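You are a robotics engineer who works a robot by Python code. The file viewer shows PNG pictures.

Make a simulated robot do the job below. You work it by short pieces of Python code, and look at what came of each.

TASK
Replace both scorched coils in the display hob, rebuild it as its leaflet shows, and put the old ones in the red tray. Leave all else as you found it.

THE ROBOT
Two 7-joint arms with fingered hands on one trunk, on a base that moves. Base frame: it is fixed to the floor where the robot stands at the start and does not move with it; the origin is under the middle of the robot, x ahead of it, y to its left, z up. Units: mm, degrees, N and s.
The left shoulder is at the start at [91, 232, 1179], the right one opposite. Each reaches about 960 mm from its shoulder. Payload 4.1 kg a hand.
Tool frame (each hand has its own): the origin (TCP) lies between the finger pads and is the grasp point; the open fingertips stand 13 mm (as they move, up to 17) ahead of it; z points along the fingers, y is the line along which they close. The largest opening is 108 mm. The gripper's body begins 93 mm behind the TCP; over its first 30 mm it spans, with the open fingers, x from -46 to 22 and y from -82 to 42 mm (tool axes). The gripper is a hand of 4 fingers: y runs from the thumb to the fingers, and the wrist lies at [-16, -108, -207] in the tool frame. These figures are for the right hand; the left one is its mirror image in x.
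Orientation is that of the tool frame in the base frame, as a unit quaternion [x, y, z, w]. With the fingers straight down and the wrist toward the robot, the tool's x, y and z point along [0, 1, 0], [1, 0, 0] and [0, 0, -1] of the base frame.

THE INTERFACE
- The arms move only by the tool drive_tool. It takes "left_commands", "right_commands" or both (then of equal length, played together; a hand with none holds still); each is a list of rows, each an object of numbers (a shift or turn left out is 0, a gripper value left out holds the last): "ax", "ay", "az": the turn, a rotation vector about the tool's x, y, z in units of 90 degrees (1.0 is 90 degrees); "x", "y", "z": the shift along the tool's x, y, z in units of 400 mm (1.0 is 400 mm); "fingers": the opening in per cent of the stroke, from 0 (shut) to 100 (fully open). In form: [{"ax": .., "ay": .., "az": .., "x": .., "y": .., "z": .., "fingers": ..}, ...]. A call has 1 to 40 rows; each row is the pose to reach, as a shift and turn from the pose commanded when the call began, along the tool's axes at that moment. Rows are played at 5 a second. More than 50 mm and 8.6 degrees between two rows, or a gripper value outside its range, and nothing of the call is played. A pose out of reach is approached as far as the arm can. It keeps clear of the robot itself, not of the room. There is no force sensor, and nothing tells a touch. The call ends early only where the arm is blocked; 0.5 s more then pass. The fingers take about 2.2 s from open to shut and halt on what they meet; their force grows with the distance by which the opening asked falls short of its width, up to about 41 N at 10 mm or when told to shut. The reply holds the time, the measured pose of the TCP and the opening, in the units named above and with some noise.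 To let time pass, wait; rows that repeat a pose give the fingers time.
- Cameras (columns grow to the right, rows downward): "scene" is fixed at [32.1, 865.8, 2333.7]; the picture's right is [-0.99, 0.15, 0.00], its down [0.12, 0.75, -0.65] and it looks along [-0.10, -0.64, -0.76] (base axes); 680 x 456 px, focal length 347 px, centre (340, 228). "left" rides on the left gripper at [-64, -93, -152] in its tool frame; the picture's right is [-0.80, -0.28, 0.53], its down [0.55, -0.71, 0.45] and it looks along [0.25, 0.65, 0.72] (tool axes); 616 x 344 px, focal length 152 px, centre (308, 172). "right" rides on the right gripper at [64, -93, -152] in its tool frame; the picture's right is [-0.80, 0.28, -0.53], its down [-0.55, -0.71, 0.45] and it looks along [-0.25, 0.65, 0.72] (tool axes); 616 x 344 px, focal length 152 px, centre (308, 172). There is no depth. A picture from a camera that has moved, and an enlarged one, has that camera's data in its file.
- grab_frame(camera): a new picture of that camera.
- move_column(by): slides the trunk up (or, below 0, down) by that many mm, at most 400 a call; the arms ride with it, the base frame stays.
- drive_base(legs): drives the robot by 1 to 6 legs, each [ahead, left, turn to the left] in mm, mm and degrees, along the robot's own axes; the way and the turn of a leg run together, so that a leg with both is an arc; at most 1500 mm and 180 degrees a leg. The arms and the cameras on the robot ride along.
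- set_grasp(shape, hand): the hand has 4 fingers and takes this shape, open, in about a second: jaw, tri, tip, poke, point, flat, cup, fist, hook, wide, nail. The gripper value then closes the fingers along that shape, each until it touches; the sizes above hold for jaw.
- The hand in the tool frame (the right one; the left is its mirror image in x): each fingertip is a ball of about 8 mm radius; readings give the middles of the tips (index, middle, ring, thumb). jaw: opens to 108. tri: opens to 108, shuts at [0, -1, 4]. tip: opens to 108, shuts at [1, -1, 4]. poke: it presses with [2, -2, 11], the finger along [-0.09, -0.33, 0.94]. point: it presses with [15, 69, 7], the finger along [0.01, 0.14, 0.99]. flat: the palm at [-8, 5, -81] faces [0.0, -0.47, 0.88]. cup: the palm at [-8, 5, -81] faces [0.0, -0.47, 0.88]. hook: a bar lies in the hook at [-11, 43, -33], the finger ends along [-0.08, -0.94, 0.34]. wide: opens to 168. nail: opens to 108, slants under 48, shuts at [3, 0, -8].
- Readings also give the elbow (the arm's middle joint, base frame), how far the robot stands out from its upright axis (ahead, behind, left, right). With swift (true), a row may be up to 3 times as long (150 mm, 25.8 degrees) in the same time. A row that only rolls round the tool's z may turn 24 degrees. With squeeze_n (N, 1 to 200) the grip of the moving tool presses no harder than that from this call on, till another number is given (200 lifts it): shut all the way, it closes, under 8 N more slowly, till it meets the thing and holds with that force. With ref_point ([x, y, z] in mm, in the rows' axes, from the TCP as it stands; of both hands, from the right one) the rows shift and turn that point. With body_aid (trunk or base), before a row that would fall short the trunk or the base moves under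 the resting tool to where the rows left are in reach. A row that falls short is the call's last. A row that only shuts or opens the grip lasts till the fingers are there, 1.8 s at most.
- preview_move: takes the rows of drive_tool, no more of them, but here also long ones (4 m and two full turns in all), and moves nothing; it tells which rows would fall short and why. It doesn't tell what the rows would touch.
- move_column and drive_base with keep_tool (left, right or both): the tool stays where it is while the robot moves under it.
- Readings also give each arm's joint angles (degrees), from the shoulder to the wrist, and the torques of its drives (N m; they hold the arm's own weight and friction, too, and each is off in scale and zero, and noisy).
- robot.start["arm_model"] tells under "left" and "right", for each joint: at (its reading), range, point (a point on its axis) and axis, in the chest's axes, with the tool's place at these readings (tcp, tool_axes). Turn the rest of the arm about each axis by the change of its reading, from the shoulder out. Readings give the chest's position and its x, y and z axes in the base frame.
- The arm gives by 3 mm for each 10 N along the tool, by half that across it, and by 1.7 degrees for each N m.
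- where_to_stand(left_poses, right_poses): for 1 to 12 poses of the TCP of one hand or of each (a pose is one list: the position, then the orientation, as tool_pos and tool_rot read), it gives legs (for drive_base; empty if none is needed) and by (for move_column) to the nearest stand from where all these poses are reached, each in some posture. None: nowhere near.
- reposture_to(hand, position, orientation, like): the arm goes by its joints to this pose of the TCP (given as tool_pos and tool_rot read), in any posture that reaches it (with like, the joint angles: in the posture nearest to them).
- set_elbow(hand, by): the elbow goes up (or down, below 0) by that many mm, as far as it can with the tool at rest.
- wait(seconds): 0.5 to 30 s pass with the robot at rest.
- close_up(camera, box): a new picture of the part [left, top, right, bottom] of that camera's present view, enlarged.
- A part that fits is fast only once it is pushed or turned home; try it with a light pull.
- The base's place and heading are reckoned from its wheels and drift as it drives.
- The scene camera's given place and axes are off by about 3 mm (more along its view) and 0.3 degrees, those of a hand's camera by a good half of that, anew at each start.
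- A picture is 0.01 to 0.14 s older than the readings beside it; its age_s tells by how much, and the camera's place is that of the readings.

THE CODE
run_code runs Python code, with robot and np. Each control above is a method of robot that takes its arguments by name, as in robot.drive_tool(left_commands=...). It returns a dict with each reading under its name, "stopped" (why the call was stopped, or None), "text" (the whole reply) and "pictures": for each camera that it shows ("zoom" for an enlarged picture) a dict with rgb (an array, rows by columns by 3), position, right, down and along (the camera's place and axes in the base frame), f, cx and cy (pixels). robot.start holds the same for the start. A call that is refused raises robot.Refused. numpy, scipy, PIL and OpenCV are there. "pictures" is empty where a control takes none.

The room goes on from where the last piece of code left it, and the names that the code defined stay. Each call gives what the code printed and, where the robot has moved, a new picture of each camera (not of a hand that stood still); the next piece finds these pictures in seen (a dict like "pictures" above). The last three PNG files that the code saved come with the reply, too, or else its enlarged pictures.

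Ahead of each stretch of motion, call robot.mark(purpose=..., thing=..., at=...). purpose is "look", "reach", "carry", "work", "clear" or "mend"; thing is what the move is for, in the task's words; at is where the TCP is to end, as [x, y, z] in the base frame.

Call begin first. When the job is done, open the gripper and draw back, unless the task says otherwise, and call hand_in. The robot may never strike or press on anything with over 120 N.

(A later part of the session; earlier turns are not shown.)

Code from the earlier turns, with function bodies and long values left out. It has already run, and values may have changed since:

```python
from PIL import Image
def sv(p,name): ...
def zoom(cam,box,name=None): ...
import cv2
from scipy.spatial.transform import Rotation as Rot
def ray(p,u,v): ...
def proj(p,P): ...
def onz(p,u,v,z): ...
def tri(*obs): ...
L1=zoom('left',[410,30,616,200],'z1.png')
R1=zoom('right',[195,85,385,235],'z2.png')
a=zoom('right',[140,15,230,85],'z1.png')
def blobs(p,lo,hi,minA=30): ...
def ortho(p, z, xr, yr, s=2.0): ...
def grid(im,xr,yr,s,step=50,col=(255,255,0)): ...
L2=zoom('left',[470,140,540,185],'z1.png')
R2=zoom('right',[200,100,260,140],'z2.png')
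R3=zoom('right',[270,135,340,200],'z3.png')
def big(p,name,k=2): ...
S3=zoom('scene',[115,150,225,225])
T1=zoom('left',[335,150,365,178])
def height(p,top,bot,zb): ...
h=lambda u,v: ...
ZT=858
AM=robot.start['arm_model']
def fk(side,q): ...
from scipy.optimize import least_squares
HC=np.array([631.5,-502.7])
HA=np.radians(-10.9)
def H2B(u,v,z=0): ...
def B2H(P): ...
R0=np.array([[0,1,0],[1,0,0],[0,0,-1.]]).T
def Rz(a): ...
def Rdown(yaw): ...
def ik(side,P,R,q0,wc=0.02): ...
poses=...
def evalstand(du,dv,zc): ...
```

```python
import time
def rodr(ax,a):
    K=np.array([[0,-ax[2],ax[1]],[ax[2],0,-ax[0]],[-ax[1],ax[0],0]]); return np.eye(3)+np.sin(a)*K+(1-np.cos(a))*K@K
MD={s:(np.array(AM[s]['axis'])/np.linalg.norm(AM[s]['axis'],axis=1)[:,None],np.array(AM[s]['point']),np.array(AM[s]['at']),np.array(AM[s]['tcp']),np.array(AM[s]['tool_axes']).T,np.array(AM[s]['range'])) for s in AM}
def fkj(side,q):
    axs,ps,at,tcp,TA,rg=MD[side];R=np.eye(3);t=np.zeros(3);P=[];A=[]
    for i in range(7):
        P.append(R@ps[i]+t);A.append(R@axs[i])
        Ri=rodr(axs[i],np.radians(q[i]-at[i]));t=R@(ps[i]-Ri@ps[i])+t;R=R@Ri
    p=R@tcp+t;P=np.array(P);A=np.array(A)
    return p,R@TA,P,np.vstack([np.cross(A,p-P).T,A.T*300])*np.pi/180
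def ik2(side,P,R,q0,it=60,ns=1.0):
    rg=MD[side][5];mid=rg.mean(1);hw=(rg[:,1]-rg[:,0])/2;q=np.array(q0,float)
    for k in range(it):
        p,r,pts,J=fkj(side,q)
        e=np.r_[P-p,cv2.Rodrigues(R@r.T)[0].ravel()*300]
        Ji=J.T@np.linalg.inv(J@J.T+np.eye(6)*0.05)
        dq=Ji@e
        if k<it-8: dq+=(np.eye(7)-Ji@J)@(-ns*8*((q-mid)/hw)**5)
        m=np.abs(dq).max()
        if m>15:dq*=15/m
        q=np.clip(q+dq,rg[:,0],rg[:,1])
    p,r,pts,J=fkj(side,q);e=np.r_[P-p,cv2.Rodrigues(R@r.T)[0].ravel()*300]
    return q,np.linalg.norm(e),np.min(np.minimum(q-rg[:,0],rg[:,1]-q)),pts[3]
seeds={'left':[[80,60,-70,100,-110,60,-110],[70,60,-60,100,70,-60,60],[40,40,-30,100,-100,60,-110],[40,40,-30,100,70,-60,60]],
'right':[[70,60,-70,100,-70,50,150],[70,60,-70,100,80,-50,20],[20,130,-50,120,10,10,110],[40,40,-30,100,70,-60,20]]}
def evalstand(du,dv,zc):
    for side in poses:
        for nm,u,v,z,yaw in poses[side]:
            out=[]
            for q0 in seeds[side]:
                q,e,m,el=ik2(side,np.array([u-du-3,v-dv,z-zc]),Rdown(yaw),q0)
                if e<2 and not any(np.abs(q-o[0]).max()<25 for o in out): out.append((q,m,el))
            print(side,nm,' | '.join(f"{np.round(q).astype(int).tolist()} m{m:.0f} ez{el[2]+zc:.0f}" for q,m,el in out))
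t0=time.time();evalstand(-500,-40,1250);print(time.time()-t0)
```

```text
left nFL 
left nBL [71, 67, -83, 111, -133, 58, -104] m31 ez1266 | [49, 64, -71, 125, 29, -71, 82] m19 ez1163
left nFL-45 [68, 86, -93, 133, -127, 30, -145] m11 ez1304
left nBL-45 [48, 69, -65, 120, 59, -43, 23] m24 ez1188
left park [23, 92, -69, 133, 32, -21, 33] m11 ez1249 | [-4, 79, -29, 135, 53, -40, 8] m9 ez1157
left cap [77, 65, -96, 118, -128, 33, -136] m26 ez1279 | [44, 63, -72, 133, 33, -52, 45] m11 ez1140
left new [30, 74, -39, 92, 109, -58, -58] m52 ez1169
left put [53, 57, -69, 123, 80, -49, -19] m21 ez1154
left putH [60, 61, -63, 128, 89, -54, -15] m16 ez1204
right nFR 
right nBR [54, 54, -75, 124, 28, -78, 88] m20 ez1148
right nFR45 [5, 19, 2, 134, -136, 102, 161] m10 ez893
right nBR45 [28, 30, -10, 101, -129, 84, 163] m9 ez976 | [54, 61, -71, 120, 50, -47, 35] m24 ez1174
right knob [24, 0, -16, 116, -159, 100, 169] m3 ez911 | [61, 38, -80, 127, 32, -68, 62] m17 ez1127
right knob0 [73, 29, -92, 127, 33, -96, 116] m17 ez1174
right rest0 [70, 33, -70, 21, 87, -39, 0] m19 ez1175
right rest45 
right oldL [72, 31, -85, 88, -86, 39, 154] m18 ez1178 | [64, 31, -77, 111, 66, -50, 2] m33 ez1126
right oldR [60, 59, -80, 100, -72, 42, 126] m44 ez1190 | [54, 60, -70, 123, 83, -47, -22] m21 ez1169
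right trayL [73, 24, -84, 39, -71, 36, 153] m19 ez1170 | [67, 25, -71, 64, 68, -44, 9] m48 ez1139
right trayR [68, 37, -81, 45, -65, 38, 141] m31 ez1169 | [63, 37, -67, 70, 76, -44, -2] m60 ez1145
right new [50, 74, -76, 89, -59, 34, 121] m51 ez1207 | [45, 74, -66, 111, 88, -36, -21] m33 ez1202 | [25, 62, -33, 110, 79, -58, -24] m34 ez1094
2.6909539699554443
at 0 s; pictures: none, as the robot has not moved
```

```python
tasks=[('left','nFL',-92,194,920,[-90,-60,-30,0]),('left','nBL',92,194,920,[-90,-60,-30,0]),('left','park',-60,300,865,[-90,-60,-30,0]),('left','cap',0,105,895,[-90,-60,-30,0]),('left','new',72,415,870,[-67]),('left','put',0,61,890,[-90]),
('right','nFR',-92,-194,920,[90,60,30,0]),('right','nBR',92,-194,920,[90,60,30,0]),('right','knob',0,0,930,[90,60,30,0]),('right','rest',379,-458,890,[90,60,30,0,-30]),('right','oldL',0,61,890,[90]),('right','oldR',0,-160,890,[90]),('right','tray',300,-60,875,[90,60,30,0]),('right','new',75,-350,870,[60])]
def scan(du,dv,zc):
    print('stand',du,dv,zc)
    for side,nm,u,v,z,yaws in tasks:
        row=[]
        for sd in (0,1):
            r=[]
            for yaw in yaws:
                q,e,m,el=ik2(side,np.array([u-du-3,v-dv,z-zc]),Rdown(yaw),seeds[side][sd],40)
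                r.append(f"{yaw}:{m:.0f}{'+' if q[5]>0 else '-'}" if e<2 else f"{yaw}:x")
            row.append(' '.join(r))
        print('  ',side[0],nm,' || '.join(row))
for st in [(-560,-60,1155),(-540,-60,1155),(-560,-60,1250)]: scan(*st)
```

```text
stand -560 -60 1155
   l nFL -90:x -60:x -30:15+ 0:7+ || -90:14- -60:3- -30:x 0:x
   l nBL -90:x -60:x -30:1+ 0:43+ || -90:41- -60:38- -30:28- 0:24-
   l park -90:x -60:x -30:x 0:20+ || -90:30- -60:18- -30:10- 0:5-
   l cap -90:x -60:x -30:30+ 0:25+ || -90:28- -60:17- -30:11- 0:9-
   l new -67:x || -67:46-
   l put -90:x || -90:28-
   r nFR 90:31+ 60:x 30:x 0:x || 90:9- 60:0- 30:x 0:x
   r nBR 90:52+ 60:20+ 30:x 0:x || 90:49- 60:35- 30:27- 0:25-
   r knob 90:29+ 60:x 30:x 0:x || 90:34- 60:25- 30:21- 0:23-
   r rest 90:x 60:x 30:x 0:x -30:x || 90:x 60:x 30:x 0:x -30:x
   r oldL 90:27+ || 90:41-
   r oldR 90:45+ || 90:28-
   r tray 90:x 60:x 30:11+ 0:x || 90:x 60:x 30:41- 0:38-
   r new 60:44+ || 60:38-
stand -540 -60 1155
   l nFL -90:x -60:x -30:11+ 0:4+ || -90:10- -60:x -30:x 0:x
   l nBL -90:x -60:x -30:4+ 0:39+ || -90:43- -60:34- -30:24- 0:20-
   l park -90:x -60:x -30:x 0:16+ || -90:27- -60:15- -30:8- 0:3-
   l cap -90:x -60:x -30:26+ 0:21+ || -90:24- -60:13- -30:8- 0:5-
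   l new -67:x || -67:48-
   l put -90:x || -90:24-
   r nFR 90:27+ 60:x 30:x 0:x || 90:5- 60:x 30:x 0:x
   r nBR 90:54+ 60:17+ 30:x 0:x || 90:44- 60:31- 30:23- 0:21-
   r knob 90:26+ 60:x 30:x 0:x || 90:30- 60:21- 30:18- 0:20-
   r rest 90:x 60:x 30:x 0:x -30:x || 90:x 60:x 30:x 0:x -30:x
   r oldL 90:23+ || 90:37-
   r oldR 90:43+ || 90:24-
   r tray 90:x 60:x 30:x 0:x || 90:x 60:26- 30:45- 0:42-
   r new 60:42+ || 60:34-
stand -560 -60 1250
   l nFL -90:x -60:x -30:17+ 0:10+ || -90:17- -60:8- -30:3- 0:x
   l nBL -90:x -60:x -30:3+ 0:38+ || -90:46- -60:42- -30:33- 0:29-
   l park -90:x -60:x -30:15+ 0:23+ || -90:35- -60:24- -30:19- 0:14-
   l cap -90:x -60:x -30:33+ 0:25+ || -90:33- -60:23- -30:18- 0:16-
   l new -67:x || -67:50-
   l put -90:x || -90:33-
   r nFR 90:36+ 60:4+ 30:6+ 0:x || 90:13- 60:6- 30:2- 0:1-
   r nBR 90:56+ 60:24+ 30:3+ 0:x || 90:53- 60:39- 30:33- 0:31-
   r knob 90:33+ 60:4+ 30:x 0:x || 90:38- 60:30- 30:27- 0:23-
   r rest 90:x 60:x 30:x 0:x -30:x || 90:x 60:x 30:x 0:x -30:x
   r oldL 90:32+ || 90:46-
   r oldR 90:51+ || 90:33-
   r tray 90:x 60:x 30:x 0:x || 90:x 60:x 30:23- 0:29-
   r new 60:51+ || 60:44-
at 0 s; pictures: none, as the robot has not moved
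```

```python
tasks=[('left','nFL',-92,194,920,[-90,-60,-30]),('left','nBL',92,194,920,[-90,-60,-30]),('left','park',-60,300,865,[-90,-60,-30]),('left','cap',0,105,895,[-90,-60,-30]),('left','new',72,415,870,[-67]),('left','put',0,61,890,[-90]),
('right','nFR',-92,-194,920,[90,60,30]),('right','nBR',92,-194,920,[90,60,30]),('right','park',-80,-290,865,[90,60,30]),('right','knob',0,0,930,[60,30,0]),('right','rest',340,-458,895,[60,30,15,0]),('right','oldL',0,61,890,[90]),('right','oldR',0,-160,890,[90]),('right','tray',300,-60,875,[90,60,30]),('right','new',75,-350,870,[60])]
def scan(du,dv,zcs):
    print('stand',du,dv,zcs)
    for side,nm,u,v,z,yaws in tasks:
        row=[]
        for zc in zcs:
            r=[]
            for yaw in yaws:
                q,e,m,el=ik2(side,np.array([u-du-3,v-dv,z-zc]),Rdown(yaw),seeds[side][1],40)
                r.append(f"{yaw}:{m:.0f}{'+' if q[5]>0 else ''}" if e<2 else f"{yaw}:x")
            row.append(' '.join(r))
        print('  ',side[0],nm,' || '.join(row))
for st in [(-540,-150),(-520,-150),(-540,-220)]: scan(*st,[1120,1200,1300])
```

```text
stand -540 -150 [1120, 1200, 1300]
   l nFL -90:18 -60:7 -30:x || -90:19 -60:8 -30:2 || -90:24 -60:14 -30:11
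   l nBL -90:34 -60:40 -30:28 || -90:39 -60:42 -30:30 || -90:44 -60:48 -30:37
   l park -90:36 -60:27 -30:14 || -90:40 -60:29 -30:19 || -90:48 -60:37 -30:29
   l cap -90:27 -60:15 -30:7 || -90:30 -60:18 -30:12 || -90:36 -60:26 -30:21
   l new -67:35 || -67:39 || -67:41
   l put -90:25 || -90:27 || -90:34
   r nFR 90:6 60:x 30:x || 90:9 60:2 30:x || 90:16 60:11 30:9
   r nBR 90:45 60:32 30:26 || 90:46 60:34 30:29 || 90:53 60:41 30:37
   r park 90:8 60:x 30:x || 90:12 60:5 30:1 || 90:21 60:16 30:14
   r knob 60:30 30:28 0:26 || 60:33 30:31 0:23 || 60:40 30:39 0:22
   r rest 60:x 30:37 15:50 0:56 || 60:x 30:23 15:45 0:51 || 60:x 30:x 15:x 0:34
   r oldL 90:43 || 90:40 || 90:35
   r oldR 90:26 || 90:29 || 90:36
   r tray 90:x 60:x 30:33 || 90:x 60:x 30:27 || 90:x 60:x 30:x
   r new 60:28 || 60:32 || 60:40
stand -520 -150 [1120, 1200, 1300]
   l nFL -90:15 -60:4 -30:x || -90:16 -60:5 -30:x || -90:21 -60:12 -30:10
   l nBL -90:36 -60:36 -30:24 || -90:41 -60:37 -30:26 || -90:46 -60:43 -30:33
   l park -90:34 -60:24 -30:11 || -90:37 -60:26 -30:17 || -90:44 -60:34 -30:28
   l cap -90:23 -60:12 -30:4 || -90:25 -60:14 -30:8 || -90:32 -60:22 -30:18
   l new -67:37 || -67:41 || -67:44
   l put -90:21 || -90:23 || -90:30
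   r nFR 90:3 60:x 30:x || 90:5 60:x 30:x || 90:13 60:8 30:6
   r nBR 90:40 60:28 30:22 || 90:41 60:30 30:25 || 90:48 60:37 30:33
   r park 90:4 60:x 30:x || 90:9 60:2 30:x || 90:18 60:14 30:11
   r knob 60:27 30:25 0:25 || 60:30 30:28 0:22 || 60:37 30:36 0:20
   r rest 60:x 30:51 15:60 0:60 || 60:x 30:46 15:56 0:60 || 60:x 30:x 15:42 0:47
   r oldL 90:43 || 90:41 || 90:36
   r oldR 90:22 || 90:25 || 90:32
   r tray 90:x 60:29 30:38 || 90:x 60:x 30:33 || 90:x 60:x 30:x
   r new 60:24 || 60:28 || 60:37
stand -540 -220 [1120, 1200, 1300]
   l nFL -90:27 -60:16 -30:4 || -90:28 -60:17 -30:8 || -90:33 -60:22 -30:18
   l nBL -90:29 -60:48 -30:34 || -90:33 -60:50 -30:36 || -90:38 -60:56 -30:42
   l park -90:34 -60:30 -30:24 || -90:40 -60:37 -30:27 || -90:44 -60:45 -30:35
   l cap -90:33 -60:20 -30:11 || -90:35 -60:23 -30:15 || -90:41 -60:30 -30:24
   l new -67:25 || -67:27 || -67:x
   l put -90:29 || -90:31 || -90:38
   r nFR 90:10 60:3 30:0 || 90:13 60:7 30:4 || 90:20 60:15 30:14
   r nBR 90:48 60:36 30:31 || 90:50 60:38 30:34 || 90:55 60:45 30:42
   r park 90:9 60:1 30:x || 90:13 60:7 30:4 || 90:22 60:18 30:16
   r knob 60:40 30:38 0:27 || 60:40 30:36 0:25 || 60:36 30:31 0:24
   r rest 60:x 30:46 15:55 0:58 || 60:x 30:39 15:50 0:53 || 60:x 30:x 15:31 0:38
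   r oldL 90:33 || 90:30 || 90:25
   r oldR 90:30 || 90:33 || 90:41
   r tray 90:x 60:x 30:x || 90:x 60:x 30:x || 90:x 60:x 30:x
   r new 60:27 || 60:31 || 60:40
at 0 s; pictures: none, as the robot has not moved
```

```python
ST={'r':robot.start}
def upd(r):
    ST['r']=r
    if r.get('stopped'): print('STOPPED',r['stopped'])
    return r
def meas(side):
    r=ST['r']; return np.array(r[side+'_tool_pos'],float),Rot.from_quat(r[side+'_tool_rot']).as_matrix()
def show(side=None):
    r=ST['r']
    for s in ([side] if side else ['left','right']):
        p,R=meas(s)
        yaw=np.degrees(np.arctan2(R[1,1],R[0,1])-HA)
        print(s,'t',r['t'],'hob',B2H(p),'yaw %.1f'%yaw,'tilt',np.round(np.degrees(R[:2,2]),2).tolist(),'w',r[s+'_grip_width'],'q',np.round(r[s+'_joint angles']).tolist(),'tips',r[s+'_fingertips'])
tgt=H2B(-540,-150)
d=Rz(5.45)@np.r_[tgt[:2]-[-1.2,-1.9],0]
robot.mark(purpose='reach',thing='display hob',at=H2B(60,-190,1207).tolist())
upd(robot.move_column(by=110))
r=upd(robot.drive_base(legs=[[float(d[0]),float(d[1]),-10.9]]))
print(r['text']); print(tgt); show()
```

```text
t: 5.8
left_tool_pos: [651.7, -706.3, 1207.4]
left_tool_rot: [0.776, 0.63, 0.001, -0.002]
left_grip_width: 107.6
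left_shape: jaw
left_fingertips: [[-9.5, 60.4, 4.3], [10.1, 62.4, 3.4], [28.4, 61.4, 0.2], [6.9, -61.3, 1.9]]
left_joint angles: [99.8, 36.3, -65.6, 93.3, -111.1, 92.0, -103.7]
left_joint torques: [17.54, 9.05, 8.13, -2.18, 0.15, -0.18, -0.12]
left_elbow: [577.6, -334.5, 1392.4]
right_tool_pos: [387.5, -1108.7, 1161.4]
right_tool_rot: [0.777, 0.63, -0.001, -0.003]
right_grip_width: 107.6
right_shape: jaw
right_fingertips: [[8.7, 60.9, 4.3], [-9.0, 61.8, 3.6], [-27.9, 61.6, 0.1], [-7.1, -61.1, 2.2]]
right_joint angles: [12.3, 146.9, -52.5, 129.9, 8.1, 7.9, 115.9]
right_joint torques: [4.27, 14.22, 4.96, -4.97, 0.51, -0.55, -0.03]
right_elbow: [18.3, -1007.7, 1568.5]
trunk travel left (down, up): [-771.0, 169.0]
robot x, y, heading: [72.4, -539.3, -11.8]
stands out: [684.0, 289.0, 364.0, 593.0]
chest position: [74.4, -541.5, 1264.0]
chest axes: [[0.9787, -0.2051, -0.0033], [0.2051, 0.9787, 0.0026], [0.0027, -0.0032, 1.0]]
[  72.9 -547.9    0. ]
left t 5.8 hob [  58.3 -196.1 1207.4] yaw -1.0 tilt [-0.06, 0.25] w 107.6 q [100.0, 36.0, -66.0, 93.0, -111.0, 92.0, -104.0] tips [[-9.5, 60.4, 4.3], [10.1, 62.4, 3.4], [28.4, 61.4, 0.2], [6.9, -61.3, 1.9]]
right t 5.8 hob [-125.  -641.2 1161.4] yaw -1.0 tilt [-0.31, 0.19] w 107.6 q [12.0, 147.0, -52.0, 130.0, 8.0, 8.0, 116.0] tips [[8.7, 60.9, 4.3], [-9.0, 61.8, 3.6], [-27.9, 61.6, 0.1], [-7.1, -61.1, 2.2]]
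at 6 s; pictures: scene, right, left
```

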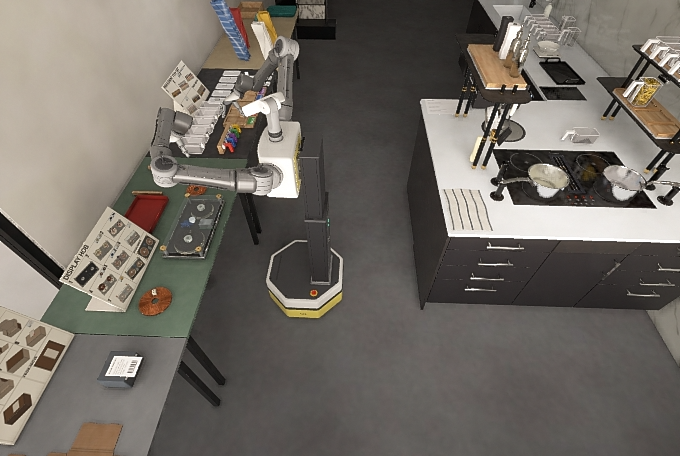

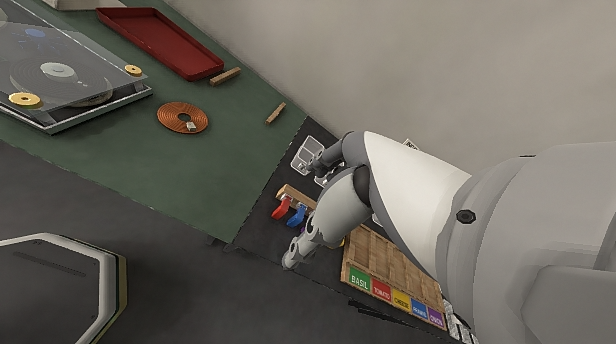

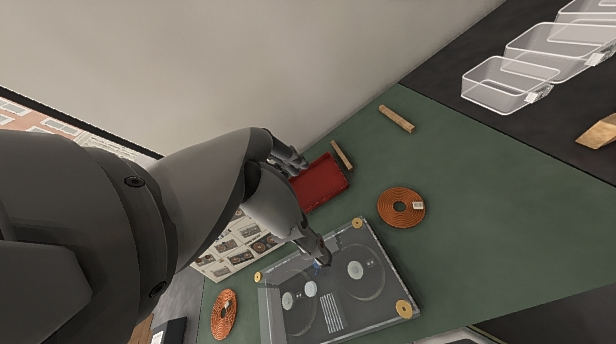

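```python
CAMP={}
def cam(c):
    p=robot.grab_frame(camera=c)['pictures'][c]; CAMP[c]=p; return p
def zat(c,P,w=None,full=None):
    p=full or CAMP[c]; u,v=proj(p,P); H,W=p['rgb'].shape[:2]
    w=w or W/6; hh=w*H/W
    l=min(max(u-w/2,0),W-w); t=min(max(v-hh/2,0),H-hh)
    return zoom(c,[float(l),float(t),float(l+w),float(t+hh)])
def crop(p,P,r=80,k=2,marks=()):
    u,v=proj(p,P); M=np.array([[k,0,-(u-r)*k+(k-1)/2],[0,k,-(v-r)*k+(k-1)/2]],float)
    im=cv2.warpAffine(p['rgb'],M,(2*r*k,2*r*k),flags=cv2.INTER_CUBIC)
    for m in marks: cv2.drawMarker(im,(int(round((m[0]-u+r)*k)),int(round((m[1]-v+r)*k))),(0,255,0),0,7,1)
    return im
def sheet(ims,name,n=4):
    hh=max(i.shape[0] for i in ims);ww=max(i.shape[1] for i in ims)
    rows=(len(ims)+n-1)//n;o=np.zeros((rows*hh,min(n,len(ims))*ww,3),np.uint8)
    for k,i in enumerate(ims): o[k//n*hh:k//n*hh+i.shape[0],k%n*ww:k%n*ww+i.shape[1]]=i
    Image.fromarray(o).save(name)
def nuthole(p,P):
    hsv=cv2.cvtColor(p['rgb'],cv2.COLOR_RGB2HSV).astype(int)
    g=((hsv[...,0]>=13)&(hsv[...,0]<=30)&(hsv[...,1]>80)&(hsv[...,2]>90)).astype(np.uint8)
    n,lab,st,ce=cv2.connectedComponentsWithStats(g); uv=proj(p,P)
    c=[i for i in range(1,n) if st[i,4]>80]
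    if not c: return None
    i=min(c,key=lambda i:np.linalg.norm(ce[i]-uv))
    hull=cv2.convexHull(np.argwhere(lab==i)[:,::-1].astype(np.int32)); m=np.zeros_like(g);cv2.fillConvexPoly(m,hull,1)
    V=hsv[...,2].astype(float); top=np.percentile(V[lab==i],70)
    er=cv2.erode(m,np.ones((3,3),np.uint8),iterations=max(1,int(np.sqrt(st[i,4])/8)))
    dk=((V<top*0.72)&(er>0)).astype(np.uint8)
    n2,l2,s2,c2=cv2.connectedComponentsWithStats(dk)
    if n2<2: return None
    j=min(range(1,n2),key=lambda j:np.linalg.norm(c2[j]-ce[i])/np.sqrt(s2[j,4]))
    return c2[j]+0.5
NUT={'FL':H2B(-92,194,927),'BL':H2B(92,194,927),'FR':H2B(-92,-194,927),'BR':H2B(92,-194,927)}
OBS=[]
for c in ('left','right','scene'): cam(c)
ims=[];tmp={}
for c in ('left','right','scene'):
    for k,P in NUT.items():
        u,v=proj(CAMP[c],P)
        if not(0<u<CAMP[c]['rgb'].shape[1] and 0<v<CAMP[c]['rgb'].shape[0]): ims.append(np.zeros((10,10,3),np.uint8));continue
        p=zat(c,P); uv=nuthole(p,P); tmp[c,k]=(p,uv)
        ims.append(crop(p,P,80,2,[uv] if uv is not None else []))
        if uv is not None: print(c,k,B2H(onz(p,*uv,927)))
sheet(ims,'z1.png')
```

```text
left BL [101.  193.8 927. ]
left FR [ -84.5 -185.8  927. ]
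left BR [  97.8 -187.2  927. ]
right FR [ -89.1 -185.8  927. ]
right BR [  93.3 -187.1  927. ]
scene FL [-91.4 191.8 927. ]
scene BL [ 92.2 191.6 927. ]
scene FR [ -92.5 -192.3  927. ]
scene BR [  91.4 -192.5  927. ]
at 6 s; pictures: z1.png
```

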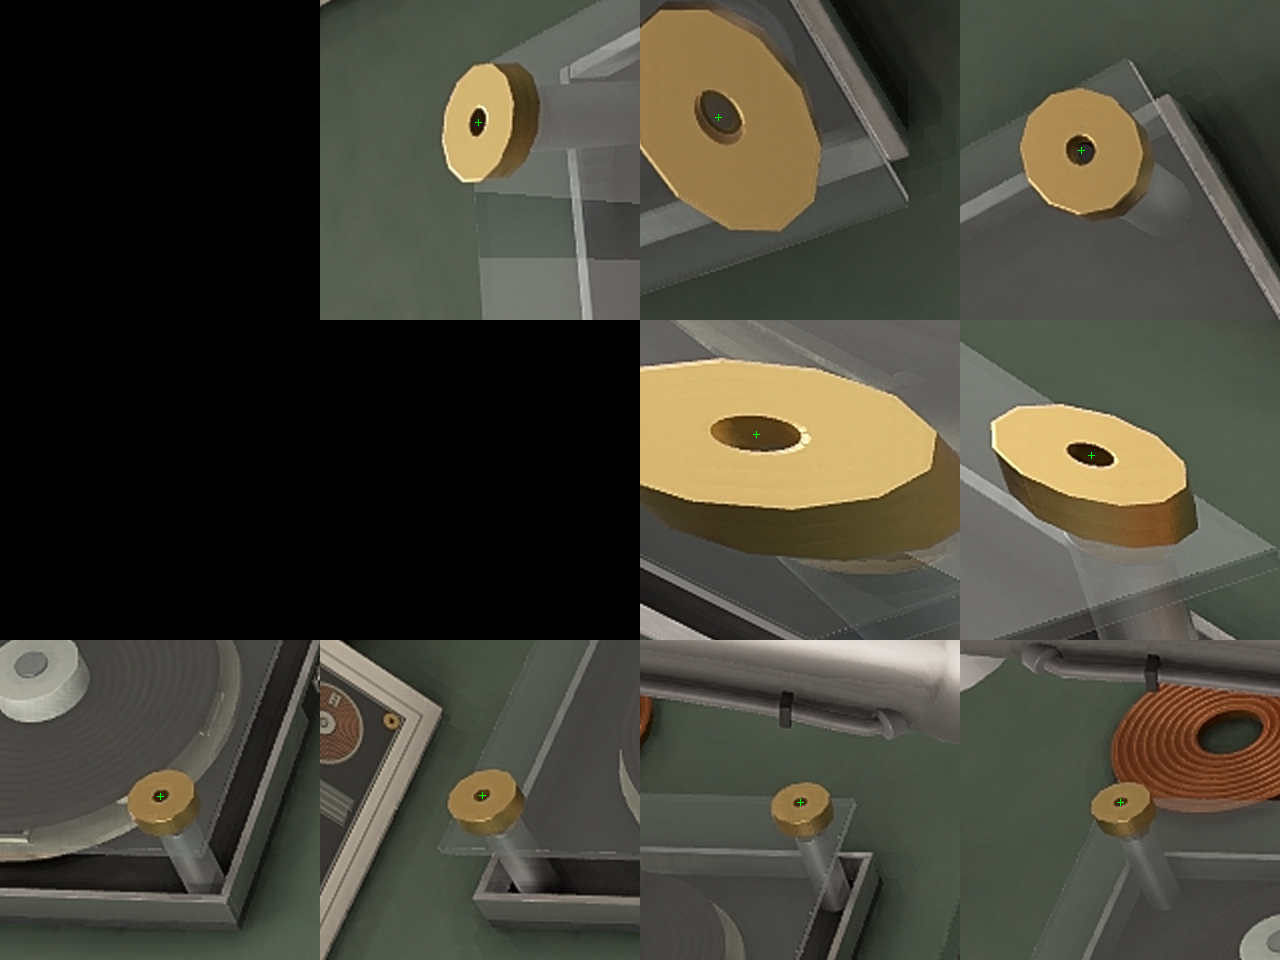

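```python
for i in range(4):
    r=robot.grab_frame(camera='left'); p=r['pictures']['left']
    print(p['position'].tolist(),p['along'].tolist(),[k for k in r.keys()] if i==0 else '',r.get('left_tool_pos'),r.get('left_tool_rot'))
FE={'postL':H2B(0,105,902),'postR':H2B(0,-110,902),'knob':H2B(0,0,937),'termS':H2B(75,-345,877),'termL':H2B(72,415,877),'tray1':H2B(230,-215,888),'tray2':H2B(412,-218,888),'tray3':H2B(230,57,888)}
ims=[];Z0={}
for c in ('left','right'):
    for k,P in FE.items():
        u,v=proj(CAMP[c],P)
        if not(0<u<616 and 0<v<344): continue
        p=zat(c,P);Z0[c,k]=p
        im=p['rgb'].copy(); cv2.putText(im,c+' '+k,(5,15),0,.5,(255,255,0),1); ims.append(im)
sheet(ims[:6],'z1.png',2);sheet(ims[6:12],'z2.png',2);sheet(ims[12:],'z3.png',2)
```

```text
[547.3, -750.0, 1358.2] [0.6855, 0.1129, -0.7192] ['stopped', 'text', 'taken', 'pictures'] None None
[547.3, -750.0, 1358.2] [0.6855, 0.1129, -0.7192]  None None
[547.3, -750.0, 1358.2] [0.6855, 0.1129, -0.7192]  None None
[547.3, -750.0, 1358.2] [0.6855, 0.1129, -0.7192]  None None
at 6 s; pictures: z1.png, z2.png, z3.png
```

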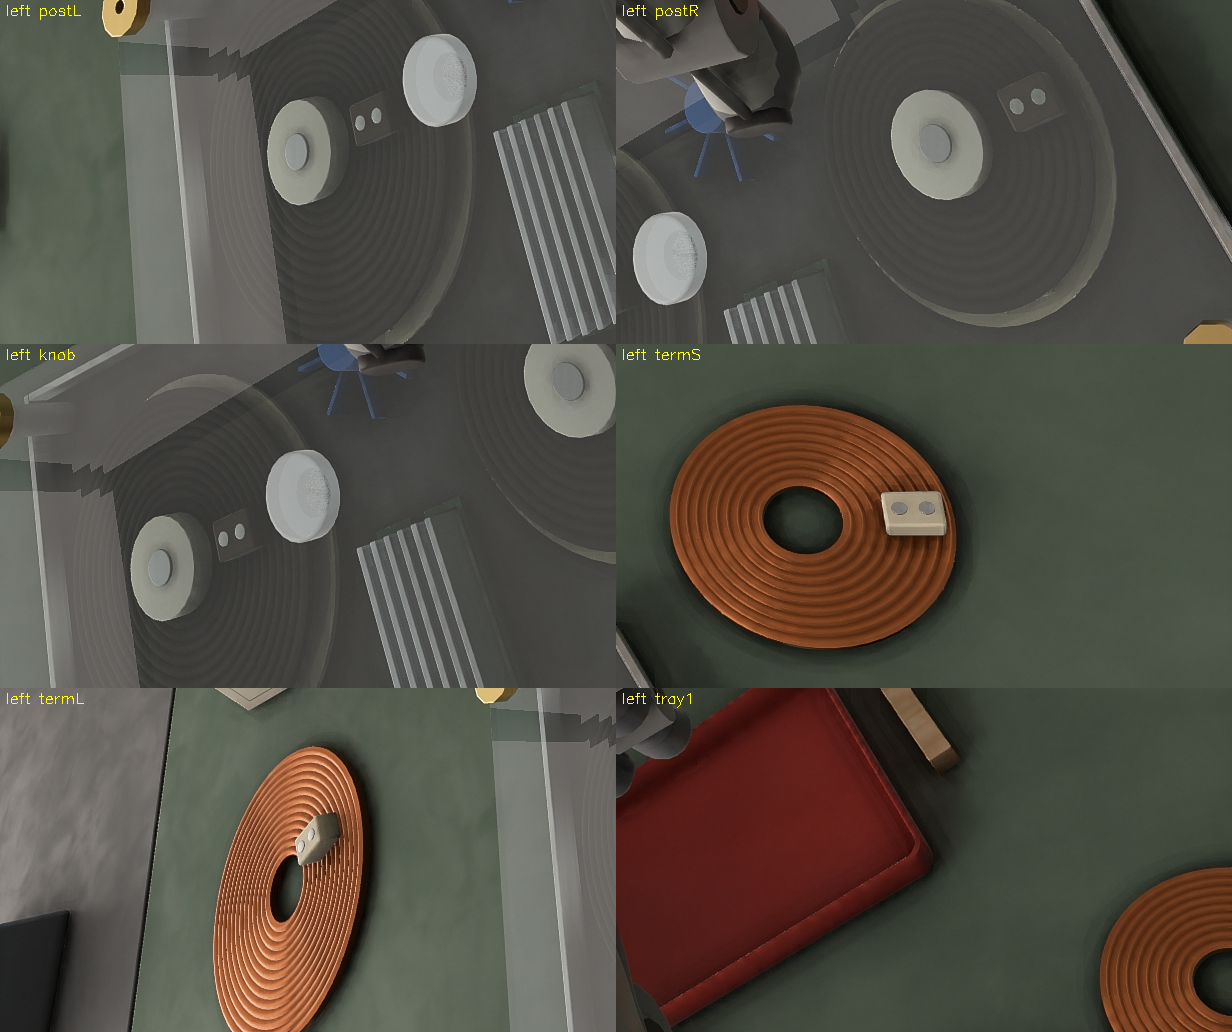

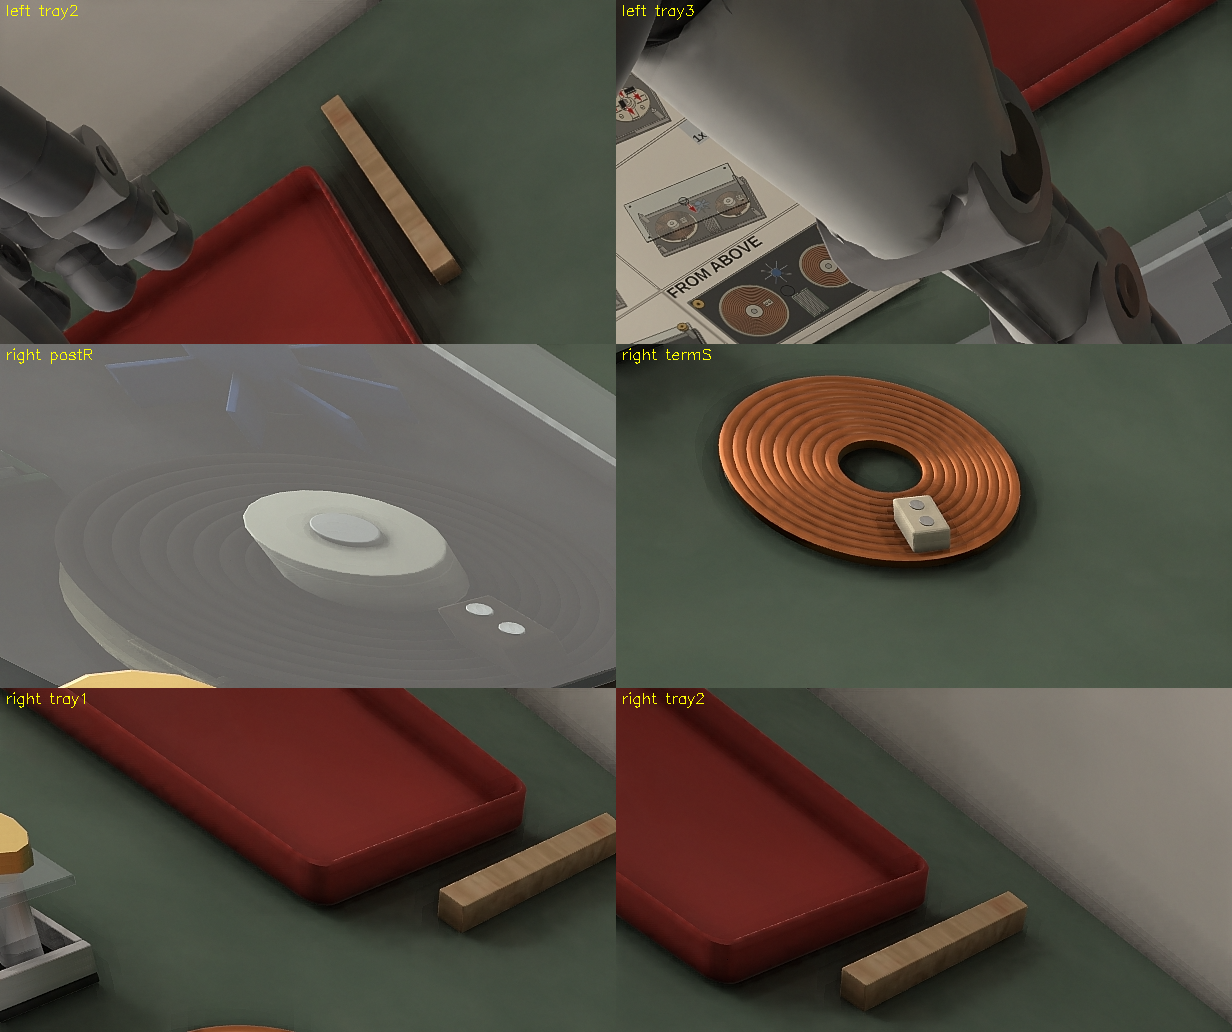

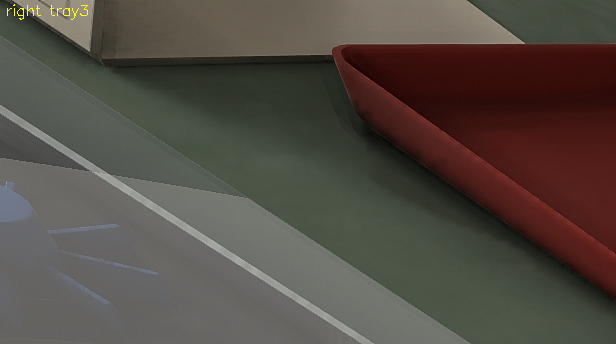

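```python
def refine(p,u,v,tol=14):
    im=cv2.GaussianBlur(p['rgb'],(3,3),0.6).copy(); m=np.zeros((im.shape[0]+2,im.shape[1]+2),np.uint8)
    cv2.floodFill(im,m,(int(u),int(v)),0,(tol,)*3,(tol,)*3,4|cv2.FLOODFILL_FIXED_RANGE|cv2.FLOODFILL_MASK_ONLY|(1<<8))
    pts=np.argwhere(m[1:-1,1:-1]>0)[:,::-1]; hull=cv2.convexHull(pts.astype(np.int32));M=cv2.moments(hull)
    c=np.array([M['m10'],M['m01']])/max(M['m00'],1e-6)+.5
    if np.linalg.norm(c-[u,v])>4: print('refine off',u,v,c,len(pts)); return np.array([u+.5,v+.5])
    return c
OBS=[]
def addobs(c,name,p,uv,sig=0.7,frame=1):
    OBS.append(dict(c=c,name=name,p={k:v for k,v in p.items() if k!='rgb'},uv=np.array(uv,float),sig=sig,frame=frame))
for (c,k),(p,uv) in tmp.items():
    if c!='scene' and uv is not None:
        if (c,k)==('left','FR'): uv=uv+[0.3,2.2]
        if (c,k)==('right','FR'): uv=uv+[1.5,0.2]
        addobs(c,k,p,uv,1.0)
for c,k,name,u,v in [('left','postL','postL',296,152),('left','postL','oL1',360,123),('left','postL','oL2',376,116),('left','postR','postR',319,144),('left','postR','oR1',400,106),('left','postR','oR2',422,97),
   ('left','termS','nS1',283,164),('left','termS','nS2',311,164),('left','termL','nL1',301,158),('left','termL','nL2',311,146),('right','postR','postR',345,183),('right','postR','oR1',479,265),('right','postR','oR2',511,284),('right','termS','nS1',301,161),('right','termS','nS2',311,177)]:
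    addobs(c,name,Z0[c,k],refine(Z0[c,k],u,v,10))
addobs('left','knob',Z0['left','postL'],(434,80),2)
for c,k,name,u,v in [('left','tray2','r1a',321,105),('left','tray2','r1b',337,95),('left','tray2','r1c',436,274),('left','tray2','r1d',454,262),('right','tray1','r1c',439,202),('right','tray1','r1d',461,216),('right','tray2','r1a',393,203),('right','tray2','r1b',411,217)]:
    addobs(c,name,Z0[c,k],(u,v),2.5)
# start views (other base stand)
for c,name,p,uv in [('left','FL',L2,(303,189.5)),('left','BL',L1,(244,146)),('right','FL',R2,(239.5,138.5)),('right','BL',R1,(267,24)),('left','postL',L1,refine(L1,415,164,10)),('right','postL',R1,refine(R1,267,112,8)),
   ('left','nL1',T1,(565/2,329/2)),('left','nL2',T1,(629/2,272/2)),('right','nL1',a,(396,191.5)),('right','nL2',a,(413,204)),('right','knob',R3,(322,97))]:
    addobs(c,name,p,uv,1.0 if name!='knob' else 2.5,0)
INIT={**NUT,**FE,'oL1':H2B(0,70,898),'oL2':H2B(0,60,898),'oR1':H2B(0,-145,898),'oR2':H2B(0,-155,898),'nS1':FE['termS'],'nS2':FE['termS'],'nL1':FE['termL'],'nL2':FE['termL'],'r1a':H2B(460,-260,878),'r1b':H2B(460,-275,878),'r1c':H2B(290,-260,878),'r1d':H2B(290,-275,878)}
CAL={'left':np.zeros(6),'right':np.zeros(6)}; PT={}
def camR(p): return np.array([p['right'],p['down'],p['along']]).T
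def corr(c,p,d=None):
    d=CAL[c] if d is None else d
    R=camR(p); U,_,Vt=np.linalg.svd(R);R=U@Vt
    R2_=R@Rot.from_rotvec(np.radians(d[3:])).as_matrix()
    q=dict(p);q['position']=np.array(p['position'])+R@d[:3];q['right'],q['down'],q['along']=R2_.T
    return q
def BA(verbose=True,extra=None):
    names=sorted({o['name'] for o in OBS}); views=sorted({tuple(o['p']['position']) for o in OBS})
    vi={v:i for i,v in enumerate(views)}; ni={n:i for i,n in enumerate(names)}
    x0=np.r_[CAL['left'],CAL['right'],np.zeros(6),np.zeros(6*len(views)),np.concatenate([PT.get(n,INIT.get(n)) for n in names])]
    Rs=np.array([(lambda u:u[0]@u[2])(np.linalg.svd(camR(o['p']))) for o in OBS]);Ps=np.array([o['p']['position'] for o in OBS])
    ci=np.array([o['c']=='right' for o in OBS]).astype(int);vv=np.array([vi[tuple(o['p']['position'])] for o in OBS]);nn=np.array([ni[o['name']] for o in OBS]);fr=np.array([o['frame'] for o in OBS])
    F=np.array([o['p']['f'] for o in OBS]);C=np.array([[o['p']['cx'],o['p']['cy']] for o in OBS]);UV=np.array([o['uv'] for o in OBS]);SG=np.array([o['sig'] for o in OBS]);nv=len(views)
    P0=np.array([PT.get(n,INIT.get(n)) for n in names])
    def res(x):
        d=x[:12].reshape(2,6)[ci]+x[18:18+6*nv].reshape(-1,6)[vv]; P=x[18+6*nv:].reshape(-1,3)[nn].copy()
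        c0=np.r_[HC,900]; m=fr==0
        P[m]=Rot.from_rotvec(np.radians(x[15:18])).apply(P[m]-c0)+c0+x[12:15]
        q=np.einsum('nji,nj->ni',Rs,P-Ps)-d[:,:3]; q=Rot.from_rotvec(np.radians(d[:,3:])).inv().apply(q)
        return (C+F[:,None]*q[:,:2]/q[:,2:]-UV)/SG[:,None]
    def f(x):
        P=x[18+6*nv:].reshape(-1,3)
        r=[res(x).ravel(),x[:12]/np.tile([1.7]*3+[.17]*3,2),x[12:18]/[10,10,.5,.05,.05,1],(x[18:18+6*nv].reshape(-1,6)/([.25]*3+[.05]*3)).ravel(),((P-P0)/30).ravel()]
        if extra: r.append(np.array(extra({n:P[i] for n,i in ni.items()},x)))
        return np.concatenate(r)
    s=least_squares(f,x0,loss='soft_l1',f_scale=2);x=s.x
    CAL['left']=x[:6].copy();CAL['right']=x[6:12].copy()
    cov=np.sqrt(np.diag(np.linalg.inv(s.jac.T@s.jac)))
    for n,i in ni.items(): PT[n]=x[18+6*nv+3*i:][:3].copy()
    if verbose:
        print('cal',np.round(x[:12],2).tolist(),'+-',np.round(cov[:12],2).tolist(),'drift',np.round(x[12:18],2).tolist(),'cost',round(s.cost,1),len(OBS))
        for n,i in ni.items(): print(' ',n,B2H(PT[n]),cov[18+6*nv+3*i:][:3])
        rr=res(x)
        for o,e in zip(OBS,rr):
            if np.abs(e).max()>2.5: print('  outlier',o['c'],o['name'],o['p']['position'],e*o['sig'])
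        print('view dev',np.round(np.abs(x[18:18+6*nv].reshape(-1,6)).max(0),2).tolist())
    return s
def ex(P,x):
    zs=[P[k][2] for k in ('FL','BL','FR','BR')]
    return [(z-np.mean(zs))/0.2 for z in zs]+[(P['postL'][2]-P['postR'][2])/.2]+[(P[a_][2]-P[b_][2])/.2 for a_,b_ in (('oL1','oL2'),('oR1','oR2'),('oL1','oR1'),('nS1','nS2'),('nL1','nL2'),('nS1','nL1'))]
s=BA(extra=ex)
```

```text
refine off 319 144 [323.7 141.2] 1308
refine off 345 183 [358.1 194.3] 7622
cal [-0.13, 1.62, -0.37, -0.02, 0.18, -0.14, 1.19, -0.32, 0.55, -0.04, 0.14, 0.03] +- [1.49, 1.47, 1.33, 0.13, 0.13, 0.12, 1.51, 1.5, 1.35, 0.12, 0.13, 0.11] drift [-3.66, 0.9, -0.1, -0.0, 0.01, 0.45] cost 8.8 40
  BL [ 98.2 191.4 925.9] [2.6 3.3 2.2]
  BR [  96.  -188.   925.8] [2.1 1.7 2.2]
  FL [-84.1 192.7 925.9] [2.1 3.5 2.2]
  FR [ -86.9 -186.6  925.8] [1.6 1.8 2.2]
  knob [  5.7   1.1 936.4] [2.1 2.7 2.8]
  nL1 [ 77.8 417.5 876.6] [2.9 4.5 2.6]
  nL2 [ 81.6 408.2 876.5] [2.9 4.5 2.6]
  nS1 [  80.5 -340.6  876.6] [2.  1.5 2.6]
  nS2 [  75.4 -349.1  876.6] [1.9 1.5 2.6]
  oL1 [  6.7  68.3 900.9] [2.1 2.7 2.4]
  oL2 [  6.6  58.6 900.9] [2.1 2.7 2.4]
  oR1 [   4.8 -159.3  900.9] [1.8 1.8 2.4]
  oR2 [   4.8 -169.4  900.9] [1.8 1.8 2.4]
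  postL [  6.2 105.1 903.1] [2.2 2.9 2.4]
  postR [   4.8 -121.   903.2] [1.9 2.  2.4]
  r1a [ 470.6 -251.7  873.4] [6.2 2.3 4.6]
  r1b [ 470.9 -265.6  872.5] [6.1 2.3 4.6]
  r1c [ 288.9 -251.2  874.5] [4.  2.1 4. ]
  r1d [ 289.4 -264.4  874.7] [4. 2. 4.]
view dev [0.05, 0.05, 0.02, 0.01, 0.02, 0.02]
at 6 s; pictures: none, as the robot has not moved
```

```python
def chest():
    r=ST['r']; return np.array(r['chest position']),np.array(r['chest axes']).T
def RH(yaw): return Rdown(yaw+np.degrees(HA))
def quat(R): return Rot.from_matrix(R).as_quat().tolist()
cp,cR=chest(); print(cR)
for s_ in ('left','right'):
    p,R,_,_=fkj(s_,ST['r'][s_+'_joint angles']); print(cp+cR@p,cp+cR.T@p,meas(s_)[0])
```

```text
[[ 1.   0.2  0. ]
 [-0.2  1.  -0. ]
 [-0.   0.   1. ]]
[ 648.2 -702.5 1208.9] [ 665.  -458.8 1212.7] [ 651.7 -706.3 1207.4]
[  385.4 -1107.1  1163.2] [ 587.  -935.1 1168.6] [  387.5 -1108.7  1161.4]
at 6 s; pictures: none, as the robot has not moved
```

```python
def ikb(side,P,R,q0=None,**k):
    cp,cR=chest(); q0=ST['r'][side+'_joint angles'] if q0 is None else q0
    return ik2(side,cR.T@(P-cp),cR.T@R,q0,**k)
def simpath(side,q1):
    cp,cR=chest(); q0=np.array(ST['r'][side+'_joint angles'])
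    for t in np.linspace(0,1,9):
        p,R,pts,_=fkj(side,q0+t*(q1-q0)); print('  ',B2H(cp+cR@p),'z-axis',np.round(cR@R[:,2],2).tolist(),'wrist',B2H(cp+cR@pts[5]),'elbow',B2H(cp+cR@pts[3]))
for side,k,yaw in (('left','FL',-90),('left','BL',-90),('right','FR',90),('right','BR',90)):
    for z in (1010,920):
        P=PT[k].copy();P[2]=z
        q,e,m,el=ikb(side,P,RH(yaw),seeds[side][1]); print(side,k,z,q,e,m)
        if z==1010: simpath(side,q)
```

```text
left FL 1010 [ 35.6  91.4 -40.2 124.9 120.  -58.3 -55.8] 4.4487012026191134e-13 19.102406099318557
   [  54.2 -193.1 1208.9] z-axis [0.0, 0.0, -1.0] wrist [ -53.8 -175.9 1415.9] elbow [ -83.5  154.  1390.5]
   [ -41.9 -231.  1219.8] z-axis [-0.54, -0.34, -0.77] wrist [ -43.3 -109.2 1419.8] elbow [ -90.   212.5 1352.7]
   [ -82.7 -240.  1318.2] z-axis [-0.76, -0.62, -0.17] wrist [ -25.5  -37.6 1421.1] elbow [-109.   267.9 1318.2]
   [ -29.6 -195.4 1427.4] z-axis [-0.49, -0.74, 0.45] wrist [  -4.4   36.9 1411.9] elbow [-139.   318.8 1289.8]
   [  86.6  -99.2 1461.8] z-axis [0.14, -0.68, 0.72] wrist [  12.8  110.4 1388.2] elbow [-177.7  363.8 1269.7]
   [ 187.3   19.1 1384.6] z-axis [0.75, -0.48, 0.46] wrist [  18.7  177.9 1350.7] elbow [-222.3  401.7 1259.5]
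   [ 198.4  120.6 1230.2] z-axis [0.96, -0.25, -0.16] wrist [   7.8  234.4 1304.5] elbow [-269.7  431.6 1260.2]
   [  95.4  178.8 1079.5] z-axis [0.65, -0.08, -0.76] wrist [ -21.8  276.1 1257.2] elbow [-316.4  453.1 1271.6]
   [ -84.2  192.7 1010. ] z-axis [-0.0, -0.0, -1.0] wrist [ -68.   301.  1216.9] elbow [-359.1  466.  1293.2]
left FL 920 [ 31.8  85.1 -47.9 121.6 111.1 -52.4 -59. ] 1.2710574864626038e-13 22.404752038234207
left BL 1010 [ 53.7  65.8 -44.1  87.7 113.1 -77.9 -61.4] 1.3923737144427707e-13 37.11288748000905
   [  54.2 -193.1 1208.9] z-axis [0.0, 0.0, -1.0] wrist [ -53.8 -175.9 1415.9] elbow [ -83.5  154.  1390.5]
   [ -23.8 -262.4 1236.1] z-axis [-0.51, -0.38, -0.77] wrist [ -33.2 -132.  1430.3] elbow [ -84.3  188.6 1361.2]
   [ -36.7 -292.6 1353.8] z-axis [-0.71, -0.69, -0.15] wrist [   0.3  -78.8 1441.8] elbow [ -90.4  222.4 1332.7]
   [  52.7 -246.7 1477.5] z-axis [-0.4, -0.76, 0.5] wrist [  42.4  -15.7 1440.9] elbow [-101.6  255.2 1305.9]
   [ 203.2 -126.5 1510.5] z-axis [0.26, -0.59, 0.77] wrist [  84.8   54.7 1421.5] elbow [-117.6  286.6 1281.5]
   [ 324.7   22.2 1415.6] z-axis [0.84, -0.26, 0.47] wrist [ 118.1  127.4 1383.1] elbow [-137.7  316.3 1260. ]
   [ 343.7  138.8 1240.4] z-axis [0.98, 0.0, -0.18] wrist [ 135.3  195.9 1330.4] elbow [-161.3  344.  1242.2]
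   [ 251.2  189.9 1080. ] z-axis [0.62, 0.08, -0.78] wrist [ 133.4  254.5 1271.8] elbow [-187.9  369.4 1228.3]
   [  98.1  191.3 1010. ] z-axis [-0.0, -0.0, -1.0] wrist [ 114.3  299.6 1216.9] elbow [-216.5  392.4 1218.7]
left BL 920 [ 47.8  60.7 -45.5  83.5 108.4 -73.5 -67. ] 2.8421709430404007e-13 41.54647129366299
right FR 1010 [ 65.8  55.8 -69.  134.5  79.7 -52.5  -0.1] 2.150492541435022e-13 9.518182936277725
   [-127.4 -640.1 1163.2] z-axis [-0.0, 0.0, -1.0] wrist [-235.7 -654.7 1370.1] elbow [-505.7 -611.8 1570.4]
   [ -90.6 -633.5 1144.7] z-axis [0.13, 0.03, -0.99] wrist [-222.5 -664.5 1335.4] elbow [-509.3 -668.6 1517.5]
   [ -56.4 -613.3 1118.5] z-axis [0.2, 0.06, -0.98] wrist [-198.9 -659.1 1298.3] elbow [-495.  -713.1 1457.8]
   [ -26.3 -573.8 1087.5] z-axis [0.22, 0.09, -0.97] wrist [-167.4 -636.3 1263.5] elbow [-463.2 -742.6 1397. ]
   [  -4.3 -513.3 1057. ] z-axis [0.19, 0.12, -0.97] wrist [-132.2 -595.3 1235. ] elbow [-415.9 -755.  1340.1]
   [   4.1 -435.  1032.3] z-axis [0.13, 0.14, -0.98] wrist [ -98.9 -537.1 1215.9] elbow [-357.3 -749.2 1291.9]
   [  -6.1 -347.  1016.7] z-axis [0.06, 0.12, -0.99] wrist [ -73.9 -464.4 1207.4] elbow [-292.3 -724.8 1255.8]
   [ -37.1 -260.5 1010.1] z-axis [0.01, 0.07, -1.0] wrist [ -63.  -381.7 1208.7] elbow [-227.  -682.7 1233.4]
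   [ -86.9 -186.6 1010. ] z-axis [-0.0, -0.0, -1.0] wrist [ -70.7 -294.8 1216.9] elbow [-167.2 -624.8 1225.2]
right FR 920 [ 56.8  51.7 -74.1 129.4  68.8 -49.4  -3.5] 1.8198773652309366e-13 14.571092277082101
right BR 1010 [ 69.5  42.7 -61.3  95.9  98.1 -62.3 -30.3] 5.684341886080802e-14 48.06085776878305
   [-127.4 -640.1 1163.2] z-axis [-0.0, 0.0, -1.0] wrist [-235.7 -654.7 1370.1] elbow [-505.7 -611.8 1570.4]
   [ -65.7 -671.7 1161.3] z-axis [0.18, -0.05, -0.98] wrist [-209.9 -687.7 1345. ] elbow [-506.9 -675.4 1509.9]
   [ -10.7 -690.2 1141.5] z-axis [0.27, -0.08, -0.96] wrist [-171.6 -705.  1310.8] elbow [-486.1 -722.6 1441.4]
   [  40.9 -681.7 1105.2] z-axis [0.28, -0.09, -0.96] wrist [-120.9 -700.8 1273.3] elbow [-444.4 -749.8 1372.6]
   [  88.3 -637.2 1061.8] z-axis [0.23, -0.06, -0.97] wrist [ -60.9 -670.8 1239. ] elbow [-385.6 -754.4 1310.6]
   [ 125.6 -555.2 1023.8] z-axis [0.15, -0.03, -0.99] wrist [   1.6 -612.8 1213.7] elbow [-315.7 -735.4 1261.1]
   [ 144.  -443.5 1000.9] z-axis [0.07, -0.01, -1.0] wrist [  57.7 -527.9 1201.4] elbow [-242.6 -693.2 1227.9]
   [ 135.5 -315.9  997.2] z-axis [0.02, -0.0, -1.0] wrist [  97.6 -420.1 1203.3] elbow [-174.6 -630.2 1212.2]
   [  96. -188. 1010.] z-axis [-0.0, -0.0, -1.0] wrist [ 112.2 -296.2 1216.9] elbow [-119.7 -550.2 1212.9]
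right BR 920 [ 63.2  39.  -64.4  91.6  93.3 -57.5 -35.2] 1.7112135109858138e-13 52.41194365487303
at 6 s; pictures: none, as the robot has not moved
```

```python
CMD={}
def repost(side,P,yaw,like=None):
    R=RH(yaw)
    if like is None: like=ikb(side,P,R,seeds[side][1])[0]
    r=upd(robot.reposture_to(hand=side,position=[float(x) for x in P],orientation=quat(R),like=[float(x) for x in like]))
    CMD[side]=(np.array(P,float),R); return r
PL=PT['FL'].copy();PL[2]=1010
PR=PT['FR'].copy();PR[2]=1010
robot.mark(purpose='reach',thing='front left nut of the hob',at=PL.tolist())
upd(robot.set_grasp(shape='nail',hand='left'))
try:
    repost('left',PL,-90)
    show('left')
    robot.mark(purpose='reach',thing='front right nut of the hob',at=PR.tolist())
    upd(robot.set_grasp(shape='nail',hand='right'))
    repost('right',PR,90)
except robot.Refused as e: print('refused',e)
print(ST['r']['text']);show()
```

```text
left t 12.1 hob [ -84.9  194.  1009.2] yaw -90.0 tilt [0.0, -0.0] w 100.5 q [33.0, 91.0, -37.0, 125.0, 119.0, -59.0, -55.0] tips [[-0.9, 61.2, 2.5], [10.6, -4.0, -50.3], [26.8, -8.0, -59.7], [6.9, -61.3, 1.9]]
t: 17.2
left_tool_pos: [585.7, -297.3, 1010.0]
left_tool_rot: [0.995, -0.095, -0.001, 0.001]
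left_grip_width: 100.5
left_shape: nail
left_fingertips: [[-0.9, 61.2, 2.5], [10.6, -4.0, -50.3], [26.8, -8.0, -59.7], [6.9, -61.3, 1.9]]
left_joint angles: [32.8, 90.9, -36.8, 125.5, 119.1, -59.0, -55.0]
left_joint torques: [9.27, 16.95, 7.78, -0.98, -0.19, 0.32, -0.18]
left_elbow: [364.2, 25.1, 1286.9]
right_tool_pos: [510.4, -669.5, 1008.8]
right_tool_rot: [0.094, 0.996, 0.001, -0.001]
right_grip_width: 103.9
right_shape: nail
right_fingertips: [[0.5, 56.8, 4.8], [-9.6, -3.6, -51.6], [-26.6, -7.8, -59.1], [-7.1, -61.1, 2.2]]
right_joint angles: [65.0, 56.1, -68.3, 135.2, 79.3, -53.0, 0.1]
right_joint torques: [16.45, 6.68, 9.18, 1.12, -0.97, 0.64, -0.08]
right_elbow: [343.6, -1084.7, 1221.8]
trunk travel left (down, up): [-771.0, 169.0]
robot x, y, heading: [72.4, -539.2, -11.8]
stands out: [520.0, 289.0, 687.0, 545.0]
chest position: [74.7, -537.0, 1265.0]
chest axes: [[0.9788, -0.2049, -0.0033], [0.2049, 0.9788, -0.0009], [0.0035, 0.0002, 1.0]]
left t 17.2 hob [ -83.8  193.  1010. ] yaw -90.0 tilt [-0.13, -0.1] w 100.5 q [33.0, 91.0, -37.0, 126.0, 119.0, -59.0, -55.0] tips [[-0.9, 61.2, 2.5], [10.6, -4.0, -50.3], [26.8, -8.0, -59.7], [6.9, -61.3, 1.9]]
right t 17.2 hob [ -87.4 -186.7 1008.8] yaw 90.1 tilt [-0.1, 0.12] w 103.9 q [65.0, 56.0, -68.0, 135.0, 79.0, -53.0, 0.0] tips [[0.5, 56.8, 4.8], [-9.6, -3.6, -51.6], [-26.6, -7.8, -59.1], [-7.1, -61.1, 2.2]]
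at 17 s; pictures: scene, right, left
```

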